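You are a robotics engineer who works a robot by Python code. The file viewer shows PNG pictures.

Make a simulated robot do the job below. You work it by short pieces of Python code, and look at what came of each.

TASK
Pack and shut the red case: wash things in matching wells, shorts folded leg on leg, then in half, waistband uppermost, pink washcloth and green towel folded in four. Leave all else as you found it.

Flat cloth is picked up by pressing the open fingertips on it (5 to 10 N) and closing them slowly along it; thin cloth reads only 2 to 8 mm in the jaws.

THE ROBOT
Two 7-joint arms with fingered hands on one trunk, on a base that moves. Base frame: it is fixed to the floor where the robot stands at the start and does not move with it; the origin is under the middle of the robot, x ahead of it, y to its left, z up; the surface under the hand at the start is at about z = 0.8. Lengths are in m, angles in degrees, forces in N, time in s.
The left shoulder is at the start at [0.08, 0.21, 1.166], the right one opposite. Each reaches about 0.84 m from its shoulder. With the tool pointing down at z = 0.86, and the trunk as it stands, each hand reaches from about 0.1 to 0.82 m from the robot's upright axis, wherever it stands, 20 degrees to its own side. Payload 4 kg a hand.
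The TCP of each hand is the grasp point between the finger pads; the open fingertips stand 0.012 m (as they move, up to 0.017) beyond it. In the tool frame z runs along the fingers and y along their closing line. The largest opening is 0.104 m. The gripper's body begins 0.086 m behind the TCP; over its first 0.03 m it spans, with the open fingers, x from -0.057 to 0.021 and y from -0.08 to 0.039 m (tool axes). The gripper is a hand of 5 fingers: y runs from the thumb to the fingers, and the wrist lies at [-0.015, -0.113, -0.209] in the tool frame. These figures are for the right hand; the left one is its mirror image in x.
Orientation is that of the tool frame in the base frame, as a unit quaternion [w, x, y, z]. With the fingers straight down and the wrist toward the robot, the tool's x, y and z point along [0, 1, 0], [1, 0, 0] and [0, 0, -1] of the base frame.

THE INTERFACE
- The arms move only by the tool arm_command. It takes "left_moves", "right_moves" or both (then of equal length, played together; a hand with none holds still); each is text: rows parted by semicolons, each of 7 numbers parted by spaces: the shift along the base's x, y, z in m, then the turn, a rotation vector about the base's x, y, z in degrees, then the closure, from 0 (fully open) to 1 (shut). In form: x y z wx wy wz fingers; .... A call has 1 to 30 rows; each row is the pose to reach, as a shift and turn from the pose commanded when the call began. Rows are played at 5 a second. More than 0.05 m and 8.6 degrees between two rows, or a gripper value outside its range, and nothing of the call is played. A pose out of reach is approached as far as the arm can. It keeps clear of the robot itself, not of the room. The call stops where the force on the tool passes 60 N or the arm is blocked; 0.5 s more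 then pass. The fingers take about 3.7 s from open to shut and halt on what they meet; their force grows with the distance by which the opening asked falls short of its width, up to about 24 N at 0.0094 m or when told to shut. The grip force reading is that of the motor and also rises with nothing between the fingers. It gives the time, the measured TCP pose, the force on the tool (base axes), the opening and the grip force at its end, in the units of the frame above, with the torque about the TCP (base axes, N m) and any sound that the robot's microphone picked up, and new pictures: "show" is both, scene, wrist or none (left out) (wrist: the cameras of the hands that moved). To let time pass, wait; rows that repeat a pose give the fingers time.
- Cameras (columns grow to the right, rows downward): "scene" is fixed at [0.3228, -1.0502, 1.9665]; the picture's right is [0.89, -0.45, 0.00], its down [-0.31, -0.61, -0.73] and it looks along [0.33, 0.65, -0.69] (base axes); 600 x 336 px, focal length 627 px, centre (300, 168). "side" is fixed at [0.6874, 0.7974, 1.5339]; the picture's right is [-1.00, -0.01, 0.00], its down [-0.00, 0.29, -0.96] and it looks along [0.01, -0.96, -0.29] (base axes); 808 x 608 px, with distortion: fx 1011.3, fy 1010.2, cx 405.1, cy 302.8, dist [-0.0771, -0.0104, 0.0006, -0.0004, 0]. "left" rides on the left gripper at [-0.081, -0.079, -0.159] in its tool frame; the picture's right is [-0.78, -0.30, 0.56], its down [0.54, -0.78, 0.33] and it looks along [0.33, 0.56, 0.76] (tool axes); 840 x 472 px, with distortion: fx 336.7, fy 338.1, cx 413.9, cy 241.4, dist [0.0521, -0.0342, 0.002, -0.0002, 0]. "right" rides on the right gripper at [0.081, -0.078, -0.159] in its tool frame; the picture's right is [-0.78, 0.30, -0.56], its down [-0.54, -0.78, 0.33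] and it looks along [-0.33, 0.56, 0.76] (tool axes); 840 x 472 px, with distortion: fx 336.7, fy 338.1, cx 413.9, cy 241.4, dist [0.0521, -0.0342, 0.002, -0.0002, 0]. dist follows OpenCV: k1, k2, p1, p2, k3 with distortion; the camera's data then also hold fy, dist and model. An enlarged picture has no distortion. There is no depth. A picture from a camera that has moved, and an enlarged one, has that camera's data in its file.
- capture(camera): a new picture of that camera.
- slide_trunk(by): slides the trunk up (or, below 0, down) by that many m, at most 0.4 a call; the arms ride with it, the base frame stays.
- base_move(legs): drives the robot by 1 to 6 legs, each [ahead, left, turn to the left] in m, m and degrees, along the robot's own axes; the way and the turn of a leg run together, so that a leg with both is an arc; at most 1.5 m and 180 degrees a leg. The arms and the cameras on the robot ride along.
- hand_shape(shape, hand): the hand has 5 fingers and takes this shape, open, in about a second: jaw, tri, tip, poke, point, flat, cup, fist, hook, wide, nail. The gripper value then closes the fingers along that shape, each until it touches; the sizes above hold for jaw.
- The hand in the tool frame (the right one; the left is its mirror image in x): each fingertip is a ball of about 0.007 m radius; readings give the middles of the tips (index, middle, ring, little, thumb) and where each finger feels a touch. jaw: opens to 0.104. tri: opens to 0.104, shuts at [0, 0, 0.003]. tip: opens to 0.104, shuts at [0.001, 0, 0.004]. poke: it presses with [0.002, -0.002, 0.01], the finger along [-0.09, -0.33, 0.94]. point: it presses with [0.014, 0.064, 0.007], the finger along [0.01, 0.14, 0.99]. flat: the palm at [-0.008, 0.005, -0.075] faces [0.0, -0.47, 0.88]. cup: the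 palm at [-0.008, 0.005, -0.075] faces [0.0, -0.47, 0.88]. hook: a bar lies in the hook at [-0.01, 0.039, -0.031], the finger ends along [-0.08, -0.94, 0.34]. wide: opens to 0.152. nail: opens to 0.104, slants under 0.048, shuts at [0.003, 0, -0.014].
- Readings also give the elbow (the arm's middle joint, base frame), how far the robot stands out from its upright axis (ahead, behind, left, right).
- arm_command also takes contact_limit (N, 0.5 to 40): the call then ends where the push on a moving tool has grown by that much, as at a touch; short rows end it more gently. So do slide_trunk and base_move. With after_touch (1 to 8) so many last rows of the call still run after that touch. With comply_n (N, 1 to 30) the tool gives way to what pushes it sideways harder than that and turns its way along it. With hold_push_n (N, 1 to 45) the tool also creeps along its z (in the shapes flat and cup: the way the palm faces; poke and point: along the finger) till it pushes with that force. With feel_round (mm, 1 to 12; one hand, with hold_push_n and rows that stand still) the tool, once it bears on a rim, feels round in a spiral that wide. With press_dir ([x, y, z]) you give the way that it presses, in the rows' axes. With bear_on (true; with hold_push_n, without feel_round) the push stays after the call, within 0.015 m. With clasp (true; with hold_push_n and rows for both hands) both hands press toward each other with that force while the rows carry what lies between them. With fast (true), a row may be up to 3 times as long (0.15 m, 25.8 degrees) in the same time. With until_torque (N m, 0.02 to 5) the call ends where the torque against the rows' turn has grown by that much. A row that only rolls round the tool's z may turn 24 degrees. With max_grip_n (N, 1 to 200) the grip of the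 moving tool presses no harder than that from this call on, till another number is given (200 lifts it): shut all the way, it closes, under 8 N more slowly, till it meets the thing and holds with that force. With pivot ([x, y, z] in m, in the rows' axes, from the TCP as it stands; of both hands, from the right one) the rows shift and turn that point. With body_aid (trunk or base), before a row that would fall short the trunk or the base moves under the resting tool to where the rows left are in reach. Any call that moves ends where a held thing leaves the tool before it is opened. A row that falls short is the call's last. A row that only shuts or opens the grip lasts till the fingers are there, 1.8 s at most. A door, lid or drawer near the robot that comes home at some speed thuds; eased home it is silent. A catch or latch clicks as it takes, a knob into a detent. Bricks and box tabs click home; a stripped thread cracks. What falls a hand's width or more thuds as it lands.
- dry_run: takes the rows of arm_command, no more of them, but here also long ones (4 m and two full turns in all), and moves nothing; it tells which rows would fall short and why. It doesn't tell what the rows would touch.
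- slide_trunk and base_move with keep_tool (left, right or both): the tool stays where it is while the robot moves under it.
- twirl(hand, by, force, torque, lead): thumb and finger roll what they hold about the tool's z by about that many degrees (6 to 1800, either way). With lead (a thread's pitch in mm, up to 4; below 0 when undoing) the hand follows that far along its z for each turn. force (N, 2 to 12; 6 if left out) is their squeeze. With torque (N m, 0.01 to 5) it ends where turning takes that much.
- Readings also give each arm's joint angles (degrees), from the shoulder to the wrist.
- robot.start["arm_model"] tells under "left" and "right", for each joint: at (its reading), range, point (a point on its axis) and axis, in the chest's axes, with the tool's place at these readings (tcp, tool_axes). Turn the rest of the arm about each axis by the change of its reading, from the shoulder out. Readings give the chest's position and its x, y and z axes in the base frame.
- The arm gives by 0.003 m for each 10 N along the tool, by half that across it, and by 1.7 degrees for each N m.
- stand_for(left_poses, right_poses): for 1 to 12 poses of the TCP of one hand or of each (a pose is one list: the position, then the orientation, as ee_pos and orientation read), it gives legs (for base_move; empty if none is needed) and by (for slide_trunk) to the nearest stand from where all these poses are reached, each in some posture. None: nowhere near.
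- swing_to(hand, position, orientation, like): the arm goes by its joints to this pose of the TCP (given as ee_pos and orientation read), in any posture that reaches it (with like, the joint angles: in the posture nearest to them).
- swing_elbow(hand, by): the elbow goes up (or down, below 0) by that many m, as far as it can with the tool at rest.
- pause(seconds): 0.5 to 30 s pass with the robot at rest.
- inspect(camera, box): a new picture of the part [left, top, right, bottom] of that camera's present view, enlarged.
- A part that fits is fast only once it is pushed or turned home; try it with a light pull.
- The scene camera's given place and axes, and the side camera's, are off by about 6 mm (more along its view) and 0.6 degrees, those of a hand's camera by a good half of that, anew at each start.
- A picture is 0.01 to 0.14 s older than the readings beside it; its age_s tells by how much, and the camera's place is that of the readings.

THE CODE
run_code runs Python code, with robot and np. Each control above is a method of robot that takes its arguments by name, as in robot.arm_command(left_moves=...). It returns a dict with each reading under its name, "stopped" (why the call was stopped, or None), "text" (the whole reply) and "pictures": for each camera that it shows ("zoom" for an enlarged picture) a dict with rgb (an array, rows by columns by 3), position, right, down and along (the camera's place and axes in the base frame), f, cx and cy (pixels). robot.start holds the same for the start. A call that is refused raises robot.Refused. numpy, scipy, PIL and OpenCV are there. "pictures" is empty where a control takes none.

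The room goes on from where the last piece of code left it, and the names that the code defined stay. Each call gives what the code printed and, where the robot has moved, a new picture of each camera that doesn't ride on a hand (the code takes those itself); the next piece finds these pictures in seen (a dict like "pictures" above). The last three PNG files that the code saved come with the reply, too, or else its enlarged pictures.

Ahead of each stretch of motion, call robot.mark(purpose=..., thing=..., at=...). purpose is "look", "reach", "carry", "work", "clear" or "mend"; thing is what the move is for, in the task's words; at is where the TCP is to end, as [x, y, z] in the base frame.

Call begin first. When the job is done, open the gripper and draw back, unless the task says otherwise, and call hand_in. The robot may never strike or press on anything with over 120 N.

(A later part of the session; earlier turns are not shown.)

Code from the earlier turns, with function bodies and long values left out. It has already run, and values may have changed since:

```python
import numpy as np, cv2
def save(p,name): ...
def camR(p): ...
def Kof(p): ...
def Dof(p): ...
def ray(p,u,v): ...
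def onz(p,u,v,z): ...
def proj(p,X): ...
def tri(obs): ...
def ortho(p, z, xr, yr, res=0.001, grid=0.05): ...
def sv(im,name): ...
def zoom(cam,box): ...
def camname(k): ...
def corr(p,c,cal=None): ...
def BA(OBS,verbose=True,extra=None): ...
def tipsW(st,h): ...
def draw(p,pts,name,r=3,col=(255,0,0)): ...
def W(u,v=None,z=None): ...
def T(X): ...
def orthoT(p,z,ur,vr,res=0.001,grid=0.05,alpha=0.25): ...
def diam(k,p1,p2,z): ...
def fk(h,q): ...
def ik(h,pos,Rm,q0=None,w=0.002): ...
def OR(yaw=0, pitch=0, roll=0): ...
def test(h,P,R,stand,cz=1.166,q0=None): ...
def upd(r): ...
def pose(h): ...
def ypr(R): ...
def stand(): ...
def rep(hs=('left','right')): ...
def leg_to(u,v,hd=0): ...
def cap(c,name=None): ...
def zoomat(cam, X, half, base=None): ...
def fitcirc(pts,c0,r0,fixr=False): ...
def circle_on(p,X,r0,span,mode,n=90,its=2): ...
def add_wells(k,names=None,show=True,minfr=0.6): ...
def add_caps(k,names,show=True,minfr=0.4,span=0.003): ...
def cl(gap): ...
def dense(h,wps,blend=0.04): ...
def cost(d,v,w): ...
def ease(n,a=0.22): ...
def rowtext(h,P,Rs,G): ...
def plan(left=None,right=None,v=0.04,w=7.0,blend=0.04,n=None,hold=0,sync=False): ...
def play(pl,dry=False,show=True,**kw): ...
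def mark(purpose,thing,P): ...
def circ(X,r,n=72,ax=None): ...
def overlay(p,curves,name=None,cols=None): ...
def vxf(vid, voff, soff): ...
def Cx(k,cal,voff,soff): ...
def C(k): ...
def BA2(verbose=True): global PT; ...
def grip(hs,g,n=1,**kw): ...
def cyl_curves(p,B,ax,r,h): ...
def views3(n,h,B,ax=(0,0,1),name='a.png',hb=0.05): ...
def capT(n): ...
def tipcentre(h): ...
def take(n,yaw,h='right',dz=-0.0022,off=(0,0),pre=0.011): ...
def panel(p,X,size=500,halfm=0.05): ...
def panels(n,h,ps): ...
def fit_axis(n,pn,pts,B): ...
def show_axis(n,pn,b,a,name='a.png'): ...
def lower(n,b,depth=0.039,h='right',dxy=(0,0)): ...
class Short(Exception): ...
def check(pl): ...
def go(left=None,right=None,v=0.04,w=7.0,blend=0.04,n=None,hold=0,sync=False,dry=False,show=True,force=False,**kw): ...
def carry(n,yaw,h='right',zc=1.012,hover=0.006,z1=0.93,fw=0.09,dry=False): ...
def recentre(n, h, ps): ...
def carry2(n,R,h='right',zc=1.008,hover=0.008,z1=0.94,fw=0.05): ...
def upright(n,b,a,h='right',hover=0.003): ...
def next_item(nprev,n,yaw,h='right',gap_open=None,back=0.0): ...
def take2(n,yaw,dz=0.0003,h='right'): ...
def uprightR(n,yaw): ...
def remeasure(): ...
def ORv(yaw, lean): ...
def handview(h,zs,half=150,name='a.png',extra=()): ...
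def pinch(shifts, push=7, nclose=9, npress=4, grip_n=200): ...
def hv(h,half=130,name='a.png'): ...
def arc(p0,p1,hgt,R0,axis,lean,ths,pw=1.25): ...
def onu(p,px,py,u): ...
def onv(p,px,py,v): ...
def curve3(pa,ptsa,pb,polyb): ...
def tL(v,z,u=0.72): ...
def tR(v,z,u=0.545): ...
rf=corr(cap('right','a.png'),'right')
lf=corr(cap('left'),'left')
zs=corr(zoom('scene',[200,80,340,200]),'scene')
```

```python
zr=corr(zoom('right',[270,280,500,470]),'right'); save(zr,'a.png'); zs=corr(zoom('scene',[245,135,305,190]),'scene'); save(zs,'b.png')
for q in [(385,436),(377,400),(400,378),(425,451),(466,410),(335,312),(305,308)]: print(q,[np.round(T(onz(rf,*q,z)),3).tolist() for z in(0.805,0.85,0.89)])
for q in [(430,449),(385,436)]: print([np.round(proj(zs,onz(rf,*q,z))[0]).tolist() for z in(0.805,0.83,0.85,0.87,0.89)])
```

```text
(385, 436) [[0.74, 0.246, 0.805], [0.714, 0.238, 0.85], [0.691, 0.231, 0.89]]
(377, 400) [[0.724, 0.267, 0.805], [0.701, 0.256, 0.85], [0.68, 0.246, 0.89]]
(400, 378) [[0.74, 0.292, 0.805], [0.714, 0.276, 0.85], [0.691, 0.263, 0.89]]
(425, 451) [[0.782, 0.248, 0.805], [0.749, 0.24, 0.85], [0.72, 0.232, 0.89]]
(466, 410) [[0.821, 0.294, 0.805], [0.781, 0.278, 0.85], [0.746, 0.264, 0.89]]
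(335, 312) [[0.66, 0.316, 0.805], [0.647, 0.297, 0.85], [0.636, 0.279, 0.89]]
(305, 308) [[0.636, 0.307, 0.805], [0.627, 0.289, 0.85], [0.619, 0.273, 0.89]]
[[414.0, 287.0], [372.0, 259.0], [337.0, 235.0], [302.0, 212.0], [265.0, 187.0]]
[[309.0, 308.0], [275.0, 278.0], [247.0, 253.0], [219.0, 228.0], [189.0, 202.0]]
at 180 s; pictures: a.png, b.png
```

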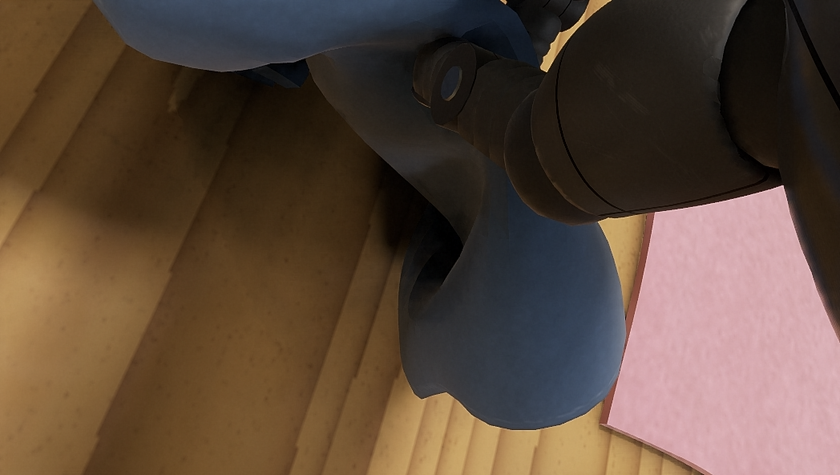

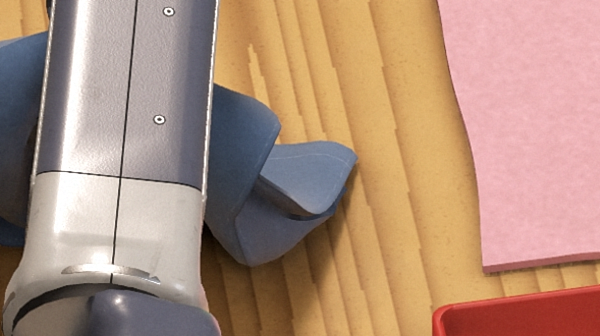

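```python
go(right=[([0.655,0.25,0.885],OR(90,12)),([0.635,0.195,0.855],OR(90,22))],v=0.016)
rf=corr(cap('right','a.png'),'right'); lf=corr(cap('left'),'left'); save(zoom('left',[390,40,620,240]),'b.png'); zs=corr(zoom('scene',[190,110,330,230]),'scene'); save(zs,'c.png')
```

```text
right err mm [ 0.4  0.3 -0.1]
right T [0.6354 0.1953 0.8549] ypr [89.8 22.2 -0.1] gap 0.004 gf 24.4 F [-0.1  2.6 -0.5] q [ 51.  48. -98. 106.  88. -49. -49.]
stand (array([0.2862, 0.1575]), -0.5) chest z 1.1659 t 182.5 stopped None
at 183 s; pictures: scene, side, a.png, b.png, c.png
```

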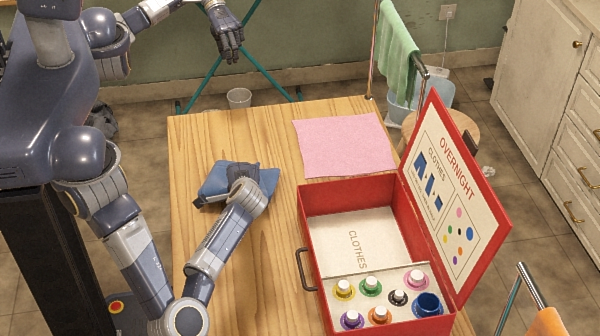

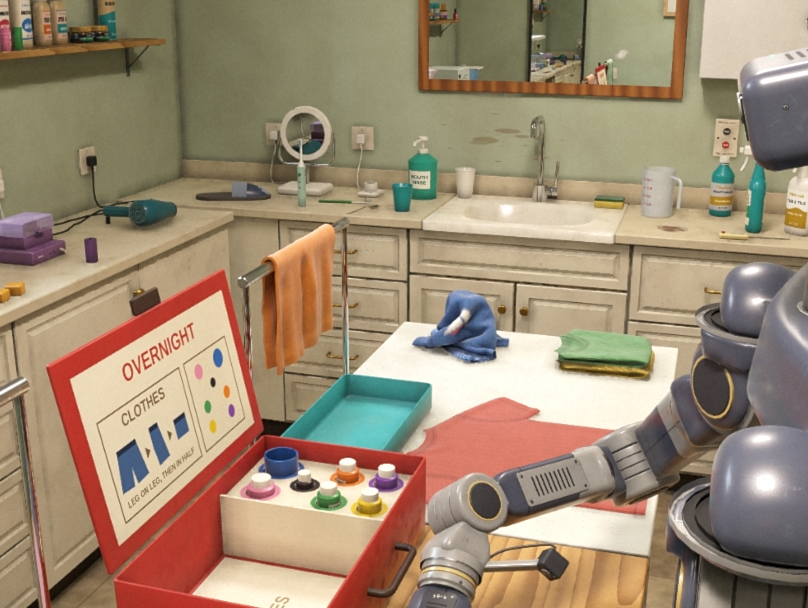

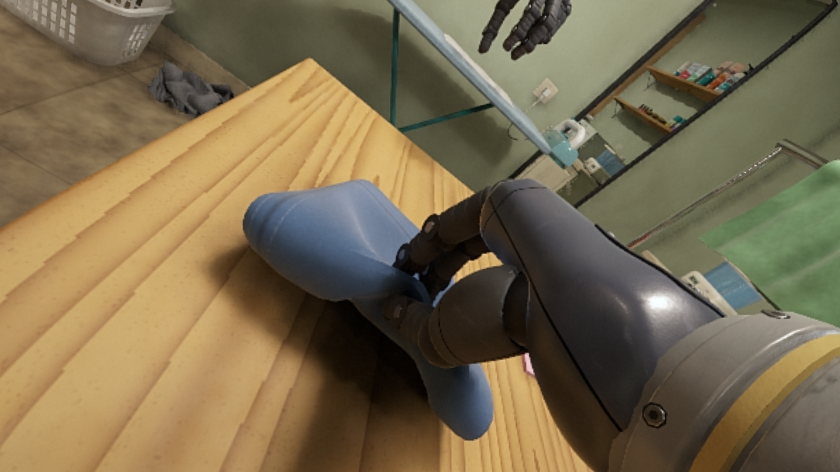

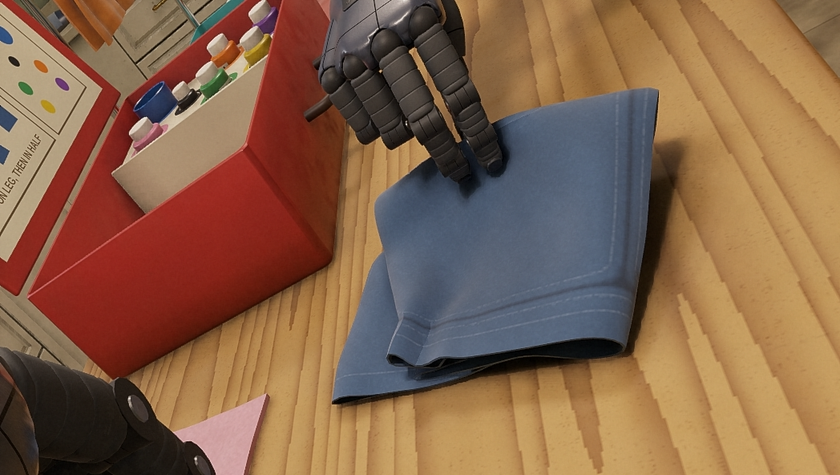

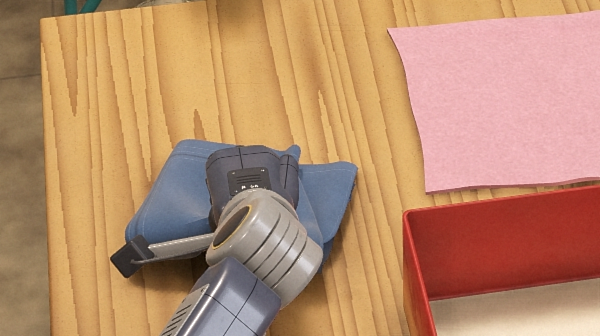

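```python
go(right=[([0.628,0.168,0.826],OR(90,36))],v=0.012,w=4)
grip('right',cl(0.04))
p,R=pose('right')
go(right=[(p+[0,-0.025,0.02],OR(90,32)),(p+[0.02,-0.04,0.06],OR(85,20))],v=0.02,blend=0.015)
rf=corr(cap('right','a.png'),'right'); lf=corr(cap('left'),'left'); zl=corr(zoom('left',[390,40,620,240]),'left'); save(zl,'b.png'); zs=corr(zoom('scene',[180,135,310,230]),'scene'); save(zs,'c.png')
```

```text
right err mm [-0.2 -0.5  0. ]
right T [0.6278 0.1675 0.826 ] ypr [90.1 36.   0.1] gap 0.004 gf 24.1 F [1.4 0.8 0.6] q [  72.   36. -105.   98.  105.  -56.  -81.]
stand (array([0.2862, 0.1575]), -0.5) chest z 1.1659 t 184.0 stopped None
right gap 0.0388 gf 0.2 t 185.3 ['right_touch: [-, -, -, -, [0.0039, -0.0299, 0.0119]]']
right err mm [ 0.2  1.3 -0.9]
right T [0.6482 0.1282 0.886 ] ypr [85.  20.3 -0. ] gap 0.0396 gf 0.0 F [ 0.1  2.2 -0.9] q [ 63.  55. -97. 111.  94. -53. -48.]
stand (array([0.2862, 0.1575]), -0.5) chest z 1.1661 t 186.8 stopped None
at 187 s; pictures: scene, side, a.png, b.png, c.png
```

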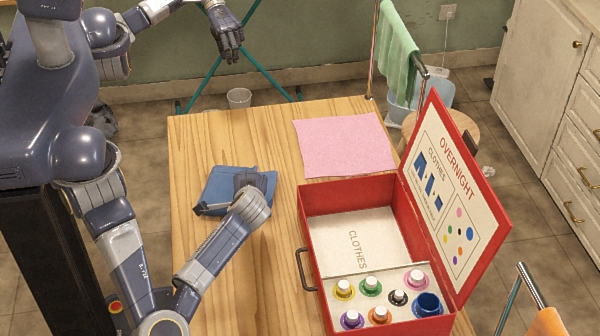

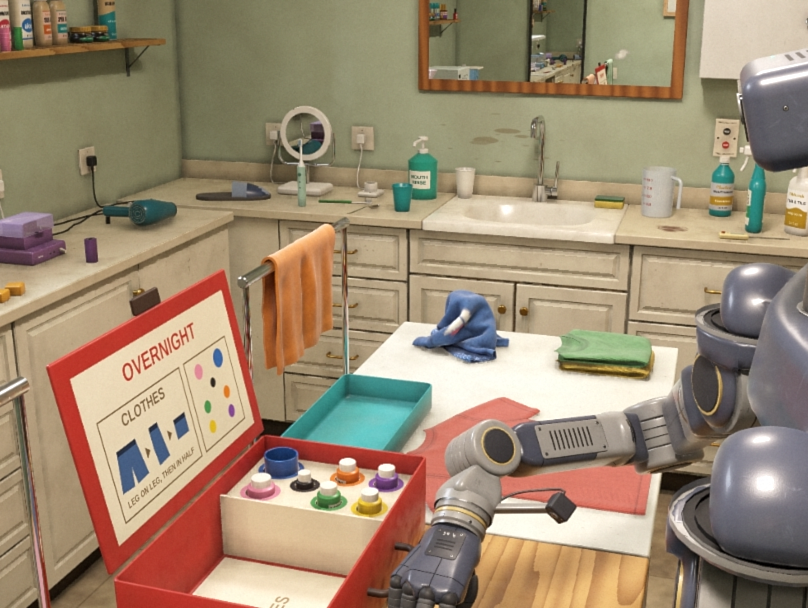

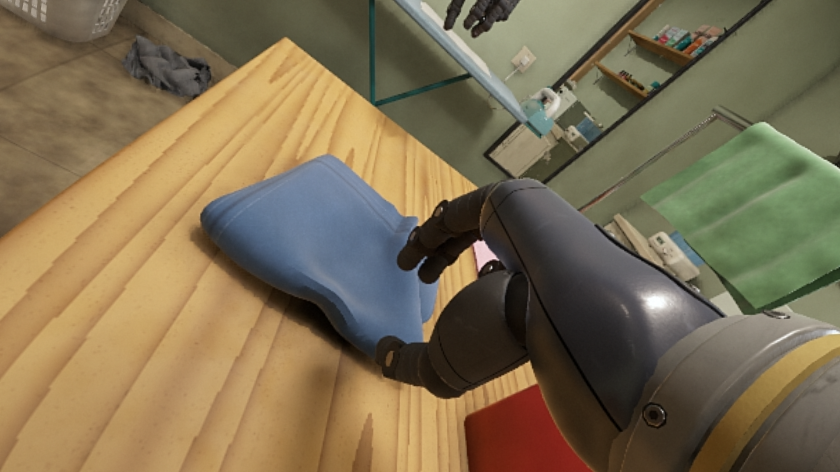

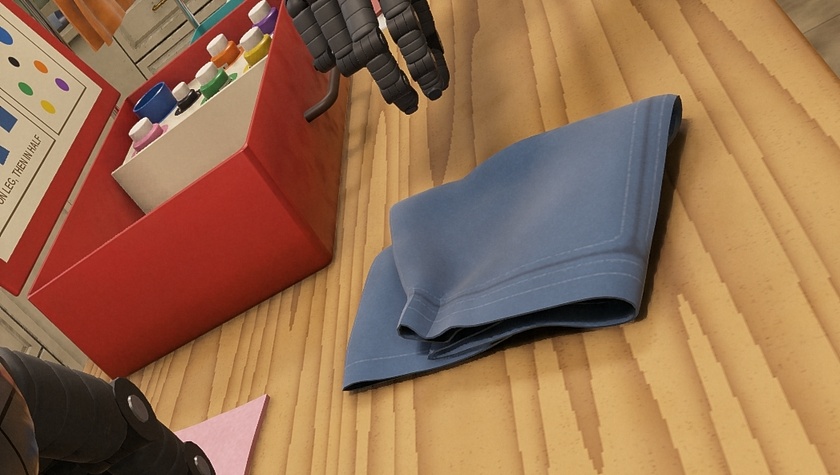

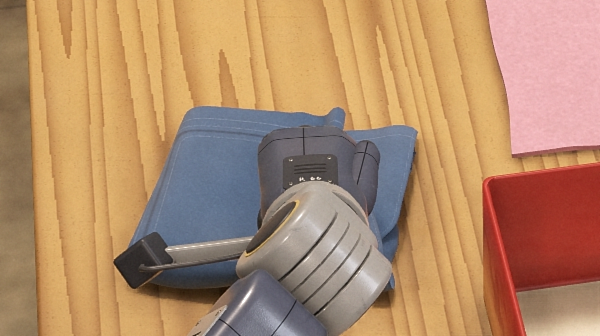

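```python
zr=corr(zoom('right',[180,130,460,400]),'right'); save(zr,'c.png')
sv(orthoT(zl,0.82,(0.48,0.82),(0.08,0.42),res=0.0005),'a.png'); sv(orthoT(zs,0.82,(0.48,0.82),(0.08,0.42),res=0.0005),'b.png')
for n,o in [('waist fold corner',[(zl,637,300),(zs,191,108),(rf,327,155)]),('waist side corner',[(zl,399,326),(zs,340,108),(rf,414,217)]),('outer hem',[(zl,343,388),(zs,416,128)]),('fold near end',[(zl,672,96),(rf,205,210)])]:
    X,e=tri(o); print(n,T(X),e)
```

```text
waist fold corner [0.582  0.3374 0.8174] [0.0055, 0.0031, 0.0025]
waist side corner [0.6932 0.2992 0.8354] [0.0012, 0.0019, 0.0027]
outer hem [0.7502 0.2946 0.8086] [0.001, 0.001]
fold near end [0.5295 0.1839 0.8212] [0.0001, 0.0001]
at 187 s; pictures: c.png, a.png, b.png
```

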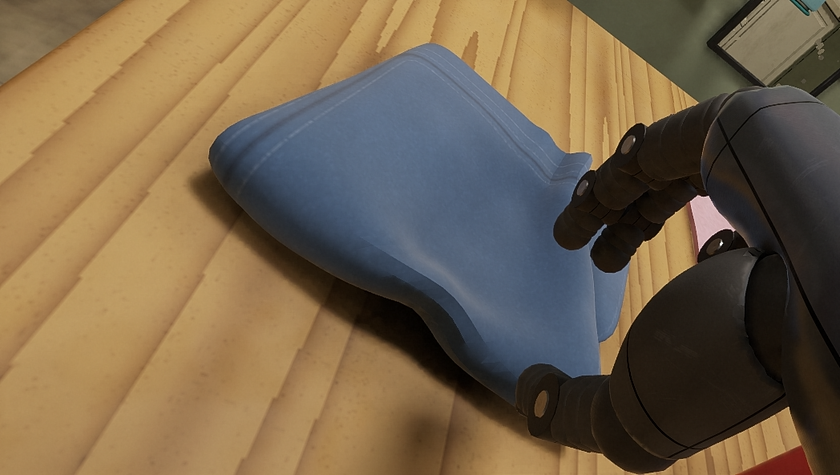

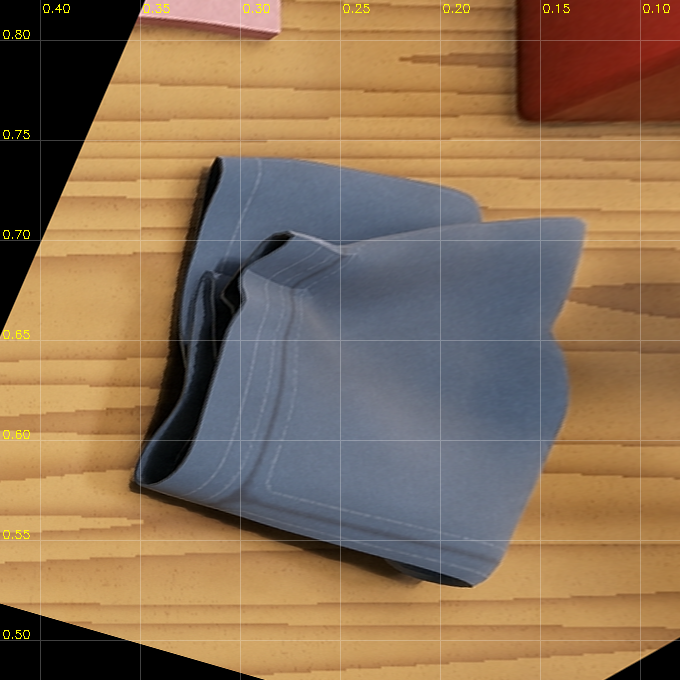

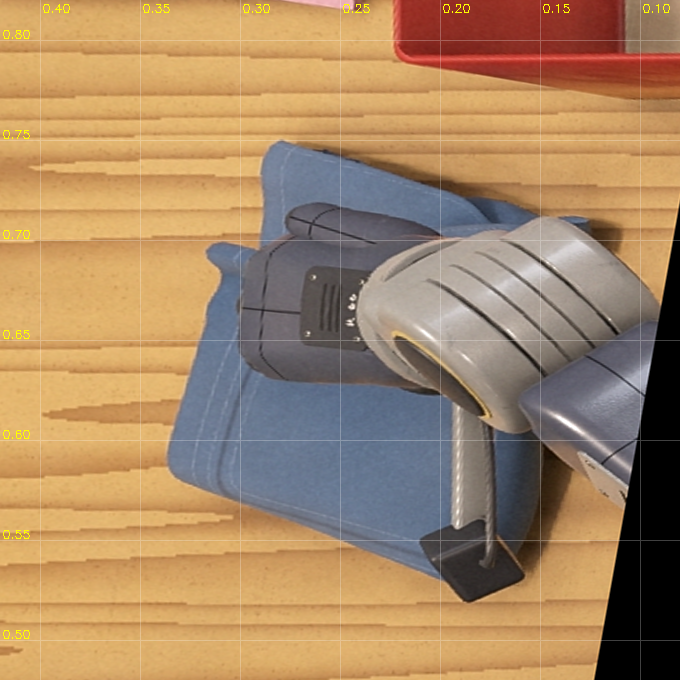

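```python
n_=np.array([0.24,0.97,0]); A_=np.array([0.565,0.163,0]); B_=np.array([0.682,0.136,0])
GP=0.046
PL=A_+n_*0.018+[0,0,0.846]; PR=B_+n_*0.018+[0,0,0.846]
RLp=OR(-104,-8); RRp=OR(72,8)
wl=[([0.60,0.34,0.93],OR(-95,0),cl(GP)),(PL+[0,0.005,0.04],RLp),(PL+[0,0,0.01],None)]
wr=[(PR+[0,-0.015,0.04],RRp,cl(GP)),(PR+[0,-0.003,0.025],None),(PR+[0,0,0.01],None)]
go(left=wl+[(PL+[0.02,0.03,0.17],None),([0.821,0.21,1.02],OR(-90)),([0.821,0.06,0.955],None),([0.821,-0.04,0.84],OR(-90,-5))],right=wr+[(PR+[0.02,0.03,0.17],None),([0.941,0.21,1.02],OR(76)),([0.941,0.06,0.955],None),([0.941,-0.04,0.84],OR(76,5))],sync=True,dry=True)
mark('reach','shorts',PR-[0,0,0.03])
go(left=wl,right=wr,sync=True,v=0.035)
handview('left',0.815,half=170,name='a.png'); handview('right',0.815,half=170,name='b.png');
```

```text
35 rows every row is in reach
left err mm [-0.1 -1.2 -0.2]
right err mm [-0.2 -0.5 -0.2]
left T [0.5692 0.1793 0.8558] ypr [-103.9   -8.     0.3] gap 0.0468 gf 0.1 F [0.5 1.  0.7] q [ 40.  62. -96. 119.  75. -72. -26.]
right T [0.6861 0.153  0.8558] ypr [72.3  8.2 -0.2] gap 0.044 gf 0.0 F [-0.9  0.9  2.1] q [ 47.  60. -96. 108.  69. -49. -13.]
stand (array([0.2862, 0.1575]), -0.5) chest z 1.1658 t 191.1 stopped None
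at 191 s; pictures: scene, side, a.png, b.png
```

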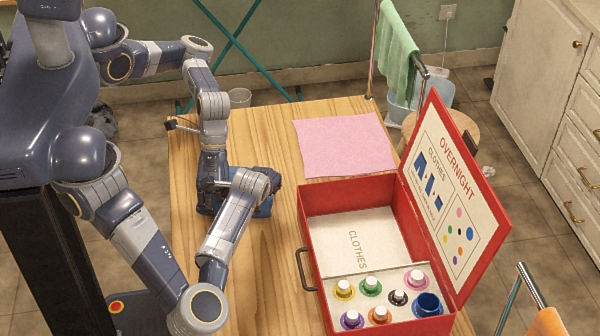

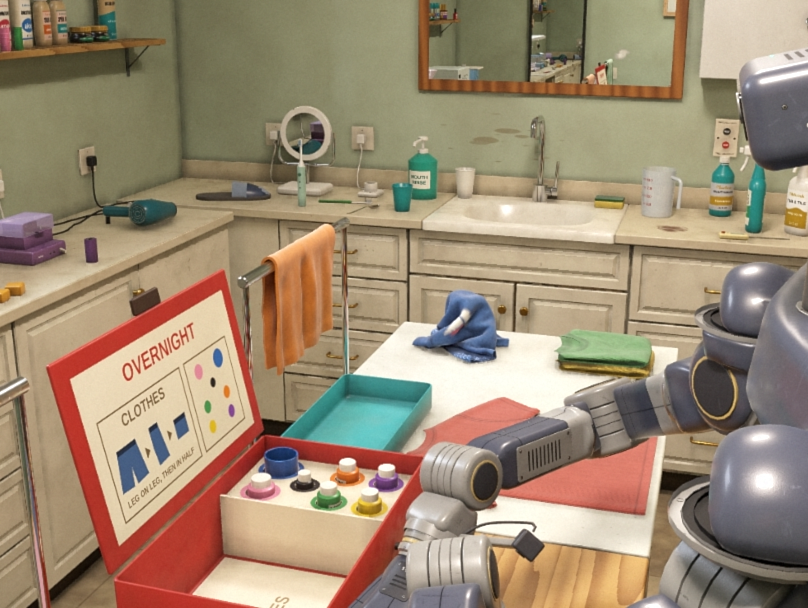

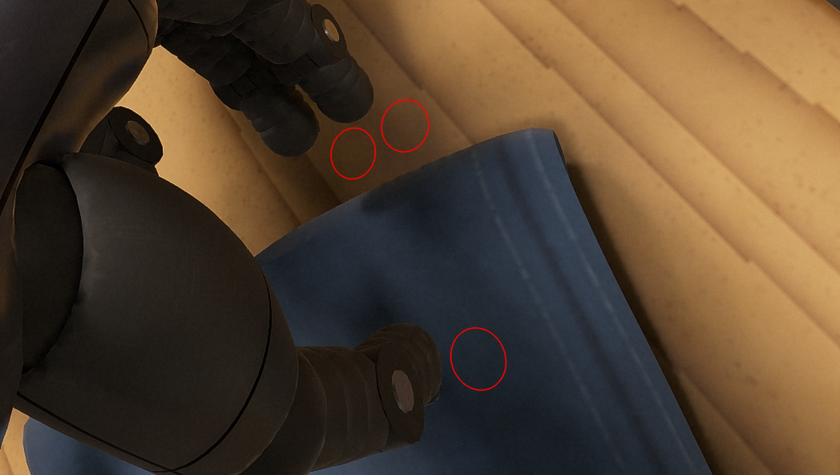

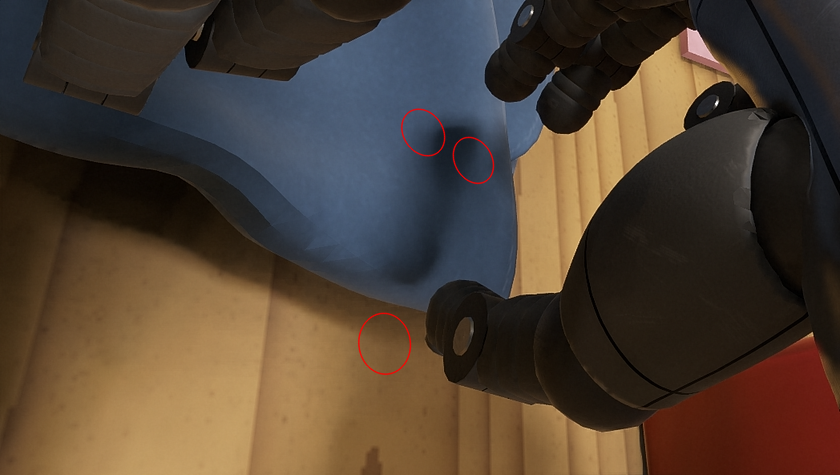

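```python
d_=np.array([0.97,-0.24,0])
PL2=PL+d_*0.002+n_*0.001; PL2[2]=0.821; PR2=PR-d_*0.009+n_*0.001; PR2[2]=0.821
mark('reach','shorts',PR2)
go(left=[(PL2,RLp)],right=[(PR2,RRp)],v=0.012,show=False)
r=pinch({'left':n_*0.016,'right':n_*0.016},push=7,nclose=10,npress=3)
hv('left',170,name='a.png'); hv('right',170,name='b.png');
```

```text
left T [0.5757 0.1966 0.8154] ypr [-103.8   -7.9   -0.2] gap 0.0108 gf 24.1 F [-0.5 -1.9  7.7] q [  46.   59. -104.  115.   73.  -68.  -34.]
right T [0.6819 0.1731 0.8163] ypr [71.6  8.1  0.1] gap 0.012 gf 23.7 F [-0.8 -3.7  8.6] q [  44.   55. -100.  104.   62.  -45.  -12.]
stand (array([0.2862, 0.1575]), -0.5) chest z 1.1653 t 195.9 stopped None
['left_mean force: [-1.44, -1.55, 7.96]', 'right_mean force: [-1.88, -3.2, 8.52]']
at 196 s; pictures: scene, side, a.png, b.png
```

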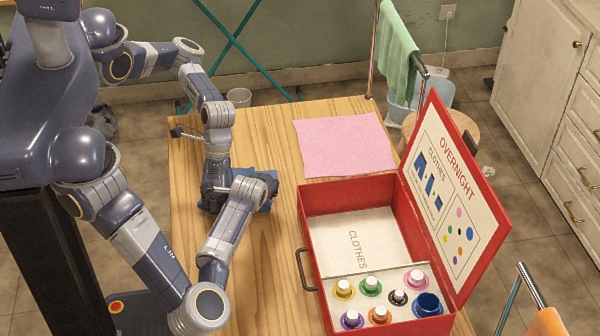

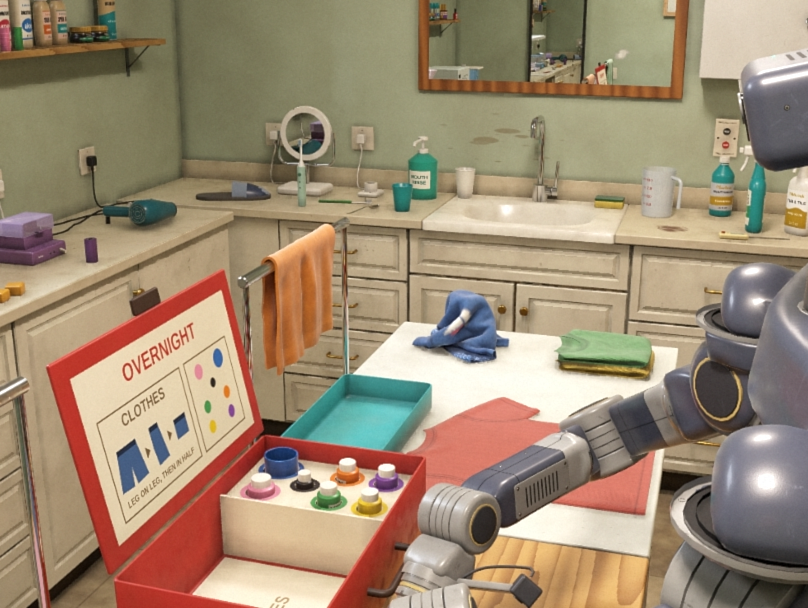

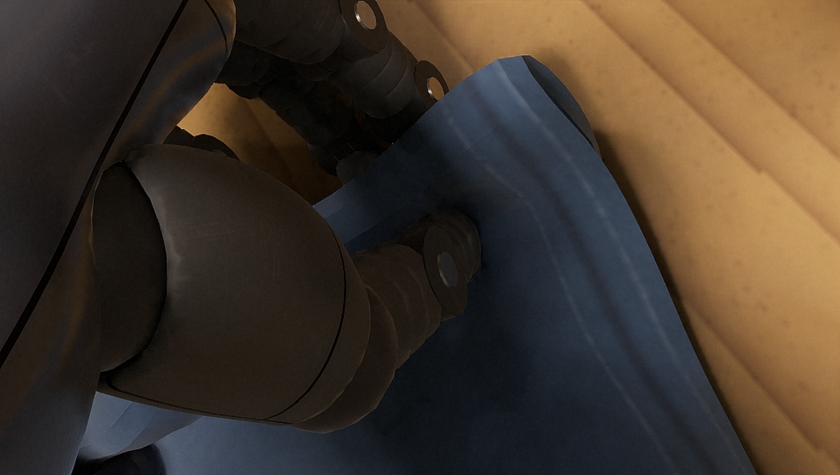

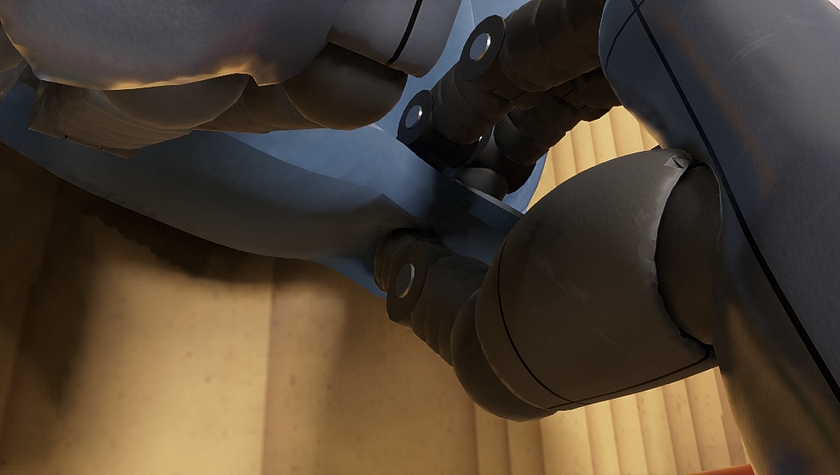

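```python
pL,RL=pose('left'); pR,RR_=pose('right'); SEP=np.linalg.norm((pR-pL)[:2])+0.001; print(SEP)
def pair(c,ang,sep=None):
    d=np.array([np.cos(np.radians(ang)),np.sin(np.radians(ang)),0])*(sep or SEP)/2; return np.array(c)-d,np.array(c)+d
c0=(pL+pR)/2; a0=np.degrees(np.arctan2(pR[1]-pL[1],pR[0]-pL[0])); print(c0,a0)
W_=[(c0+[0.008,0.03,0.08],a0,OR(-104,-4),OR(72,4)),(c0+[0.03,0.05,0.18],a0+3,OR(-101),OR(73)),([0.88,0.215,1.0],0,OR(-90),OR(78))]
mark('carry','shorts',[0.935,-0.03,0.84])
go(left=[(pair(c,a)[0],rl) for c,a,rl,rr in W_],right=[(pair(c,a)[1],rr) for c,a,rl,rr in W_],sync=True,v=0.026,blend=0.05)
rf=corr(cap('right','a.png'),'right'); lf=corr(cap('left','b.png'),'left'); zs=corr(zoom('scene',[270,100,400,215]),'scene'); save(zs,'c.png')
```

```text
0.10981328043947572
[0.6288 0.1848 0.8158] -12.467660646064047
left err mm [ 0.3  2.1 -2.5]
right err mm [ 0.6  0.5 -3.1]
left T [0.8254 0.2171 0.9975] ypr [-90.5  -0.1   0.1] gap 0.0044 gf 24.0 F [-0.1  1.2  0.4] q [ 28.  83. -70.  69. 105. -82. -50.]
right T [0.9355 0.2155 0.9969] ypr [77.9 -0.4 -0.3] gap 0.0104 gf 24.2 F [-1.5  0.9 -1.5] q [ -5.  89. -64.  24.  94. -76. -52.]
stand (array([0.2862, 0.1575]), -0.5) chest z 1.1653 t 200.8 stopped None
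at 202 s; pictures: scene, side, a.png, b.png, c.png
```

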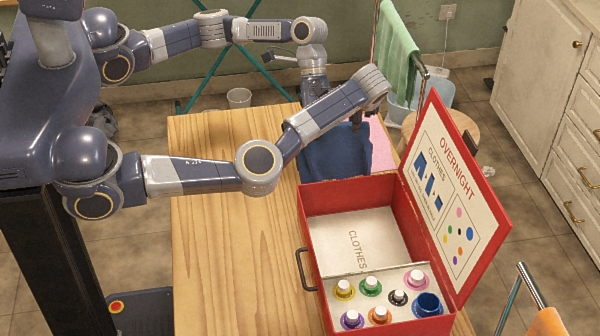

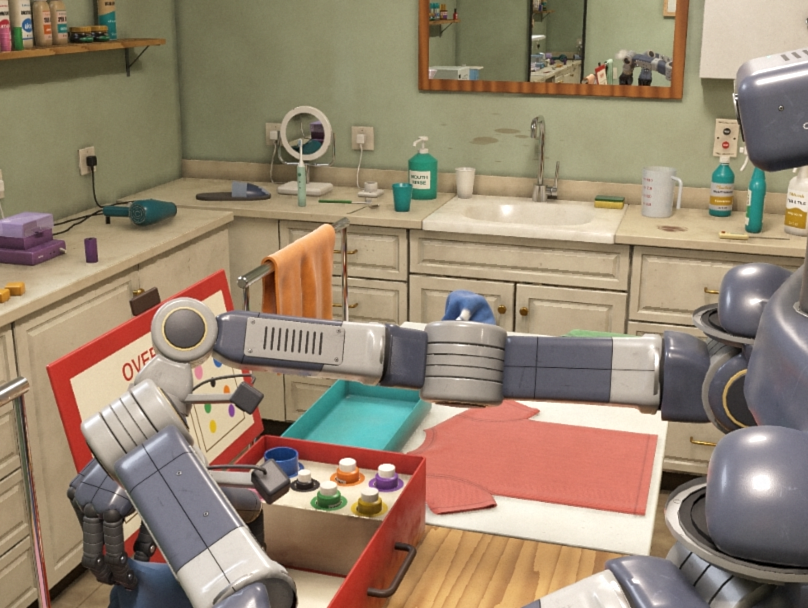

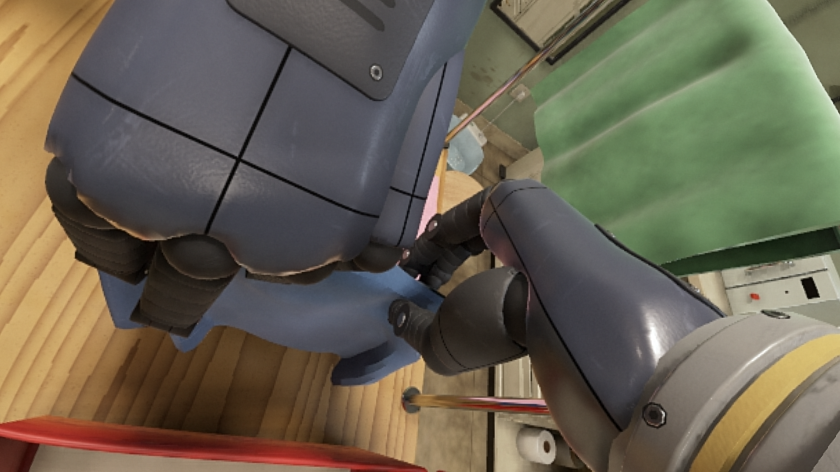

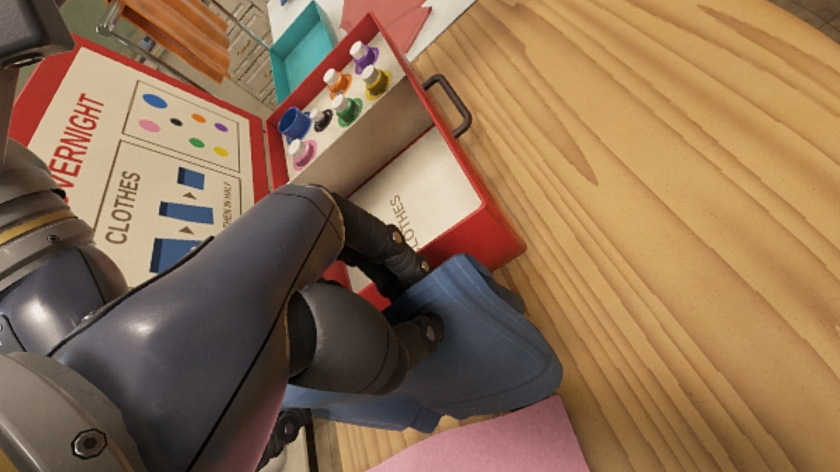

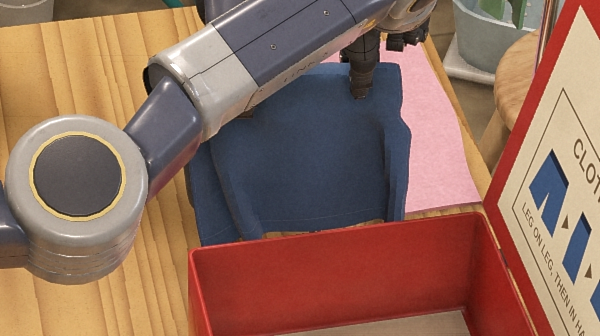

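```python
zr=corr(zoom('right',[250,290,450,420]),'right'); save(zr,'a.png'); zs=corr(zoom('scene',[325,115,385,190]),'scene'); save(zs,'b.png'); zl=corr(zoom('left',[280,240,580,440]),'left'); save(zl,'c.png')
for q in [(333,380),(368,385),(342,358),(410,362),(185,350),(115,327)]: print(q,[np.round(T(onz(rf,*q,z)),3).tolist() for z in(0.85,0.88,0.95)],[np.round(proj(zs,onz(rf,*q,z))[0]).tolist() for z in(0.85,0.88,0.95)])
```

```text
(333, 380) [[0.959, 0.181, 0.85], [0.947, 0.179, 0.88], [0.92, 0.173, 0.95]] [[343.0, 291.0], [327.0, 258.0], [289.0, 178.0]]
(368, 385) [[0.993, 0.183, 0.85], [0.978, 0.18, 0.88], [0.943, 0.174, 0.95]] [[401.0, 281.0], [381.0, 250.0], [331.0, 172.0]]
(342, 358) [[0.962, 0.2, 0.85], [0.95, 0.196, 0.88], [0.922, 0.186, 0.95]] [[341.0, 267.0], [325.0, 236.0], [287.0, 162.0]]
(410, 362) [[1.036, 0.211, 0.85], [1.017, 0.206, 0.88], [0.972, 0.193, 0.95]] [[460.0, 238.0], [435.0, 210.0], [373.0, 142.0]]
(185, 350) [[0.842, 0.183, 0.85], [0.842, 0.18, 0.88], [0.841, 0.174, 0.95]] [[142.0, 315.0], [143.0, 280.0], [146.0, 194.0]]
(115, 327) [[0.798, 0.188, 0.85], [0.802, 0.185, 0.88], [0.811, 0.178, 0.95]] [[62.0, 318.0], [70.0, 282.0], [89.0, 196.0]]
at 202 s; pictures: a.png, b.png, c.png
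```

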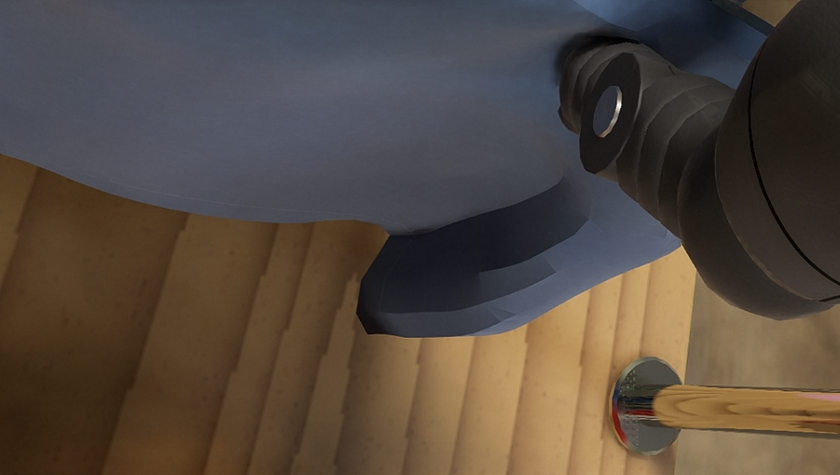

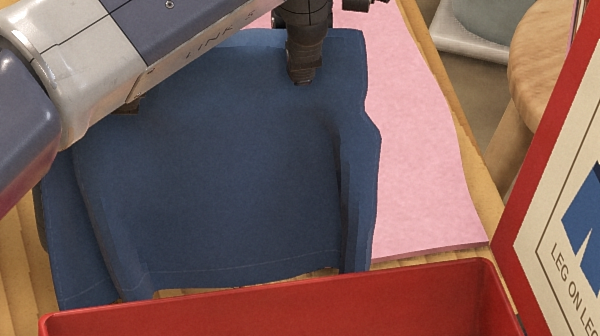

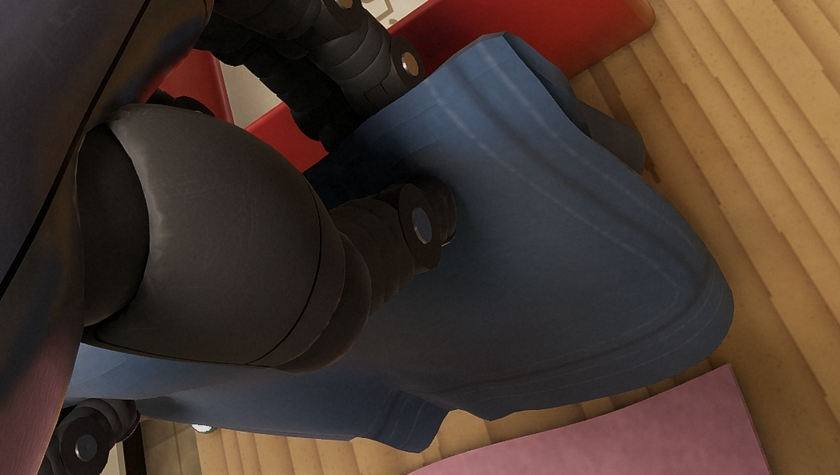

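```python
W_=[([0.897,0.17,0.996],0,OR(-90),OR(76)),([0.884,0.11,0.985],0,OR(-90),OR(76)),([0.881,0.055,0.95],0,OR(-90,-3),OR(76,3)),([0.881,0.0,0.908],0,OR(-90,-6),OR(76,6)),([0.881,-0.022,0.878],0,OR(-90,-6),OR(76,6))]
go(left=[(pair(c,a)[0],rl) for c,a,rl,rr in W_],right=[(pair(c,a)[1],rr) for c,a,rl,rr in W_],sync=True,v=0.018,blend=0.03)
rf=corr(cap('right','a.png'),'right'); lf=corr(cap('left','b.png'),'left'); zs=corr(zoom('scene',[285,160,435,290]),'scene'); save(zs,'c.png')
```

```text
left err mm [-0.  -0.4  0.6]
right err mm [-0.4 -0.8  0.5]
left T [ 0.8261 -0.0224  0.8786] ypr [-90.   -6.    0.3] gap 0.004 gf 24.3 F [ 0.3  0.6 -0.1] q [-14.  79. -77.  37.  94. -65. -45.]
right T [ 0.9355 -0.0228  0.8785] ypr [76.1  6.1  0.5] gap 0.0072 gf 23.8 F [-0.5  1.  -1. ] q [ 24.  73. -60.  32.  98. -79. -77.]
stand (array([0.2862, 0.1575]), -0.5) chest z 1.1658 t 207.1 stopped None
at 207 s; pictures: scene, side, a.png, b.png, c.png
```

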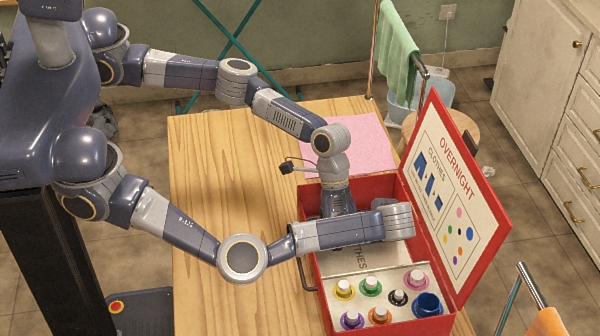

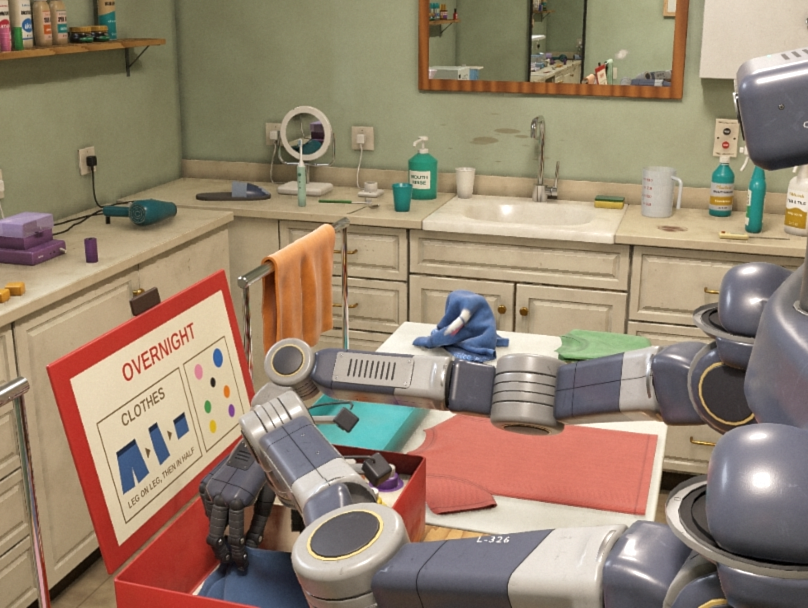

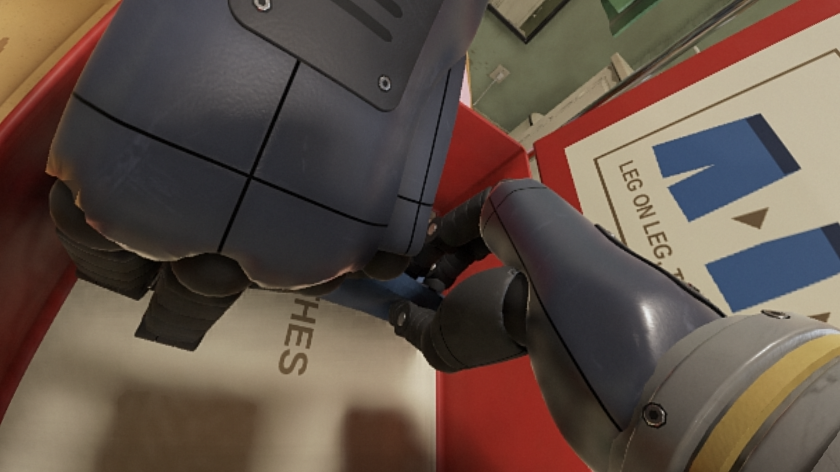

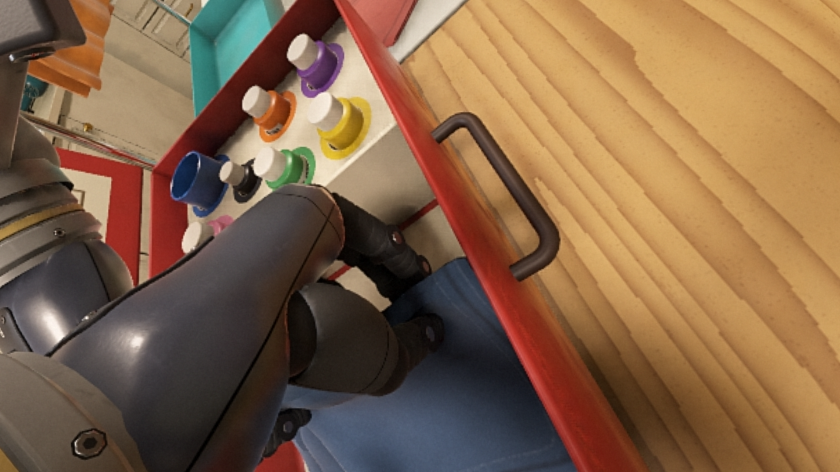

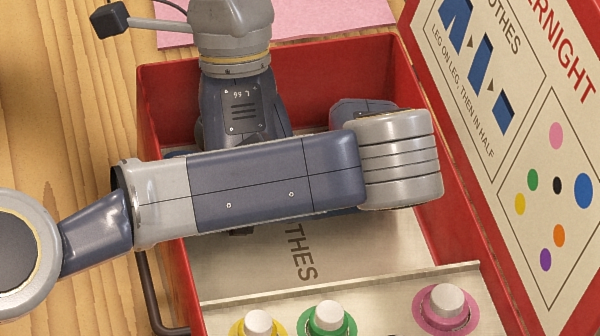

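```python
W_=[([0.882,-0.036,0.85],0,OR(-90,-6),OR(76,4)),([0.882,-0.042,0.824],0,OR(-90,-6),OR(76,3))]
r=go(left=[(pair(c,a)[0],rl) for c,a,rl,rr in W_],right=[(pair(c,a)[1],rr) for c,a,rl,rr in W_],sync=True,v=0.008,blend=0.02,contact_limit=8)
mark('clear','shorts',[0.9,-0.04,0.98])
grip(['left','right'],cl(0.03))
pL,RL=pose('left'); pR,RR_=pose('right')
go(left=[(pL+[0,-0.004,0.13],RL),([0.80,0.10,0.99],OR(-70))],right=[(pR+[0,-0.002,0.13],RR_),([0.88,-0.06,1.0],OR(55))],sync=True,v=0.03)
rf=corr(cap('right','a.png'),'right'); lf=corr(cap('left','b.png'),'left'); zs=corr(zoom('scene',[285,160,435,290]),'scene'); save(zs,'c.png')
```

```text
left err mm [-0.4 -0.1  0.2]
right err mm [0.1 0.5 2.1]
left T [ 0.8267 -0.0421  0.8242] ypr [-90.   -6.   -0.2] gap 0.004 gf 23.9 F [ 2.  -1.   3.4] q [-22.  75. -76.  24.  96. -61. -53.]
right T [ 0.937  -0.0415  0.8261] ypr [76.2  3.2 -0.1] gap 0.0068 gf 24.1 F [-0.2  1.4  4.7] q [ 22.  70. -60.  24.  96. -76. -85.]
stand (array([0.2862, 0.1574]), -0.5) chest z 1.1657 t 210.1 stopped None
left gap 0.0328 gf 11.5 t 211.5 []
right gap 0.032 gf 4.7 t 211.5 []
left err mm [  26.4 -144.5  -94.6]
right err mm [  56.2   16.7 -102.8]
left T [ 0.8264 -0.0445  0.8954] ypr [-89.9  -6.   -0.2] gap 0.0292 gf 0.1 F [0.  0.2 0.8] q [-19.  82. -77.  30.  97. -66. -46.]
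right T [ 0.9362 -0.0433  0.8972] ypr [76.1  3.1 -0.2] gap 0.0296 gf 0.0 F [-0.9  2.3 -0.4] q [ 25.  76. -62.  32.  98. -81. -77.]
stand (array([0.2862, 0.1575]), -0.5) chest z 1.1659 t 212.7 stopped stopped in row 4 (right hand): the held thing left the tool; the commanded pose is now the measured one
['stopped in row 4 (right hand): the held thing left the tool; the commanded pose is now the measured one']
at 213 s; pictures: scene, side, a.png, b.png, c.png
```

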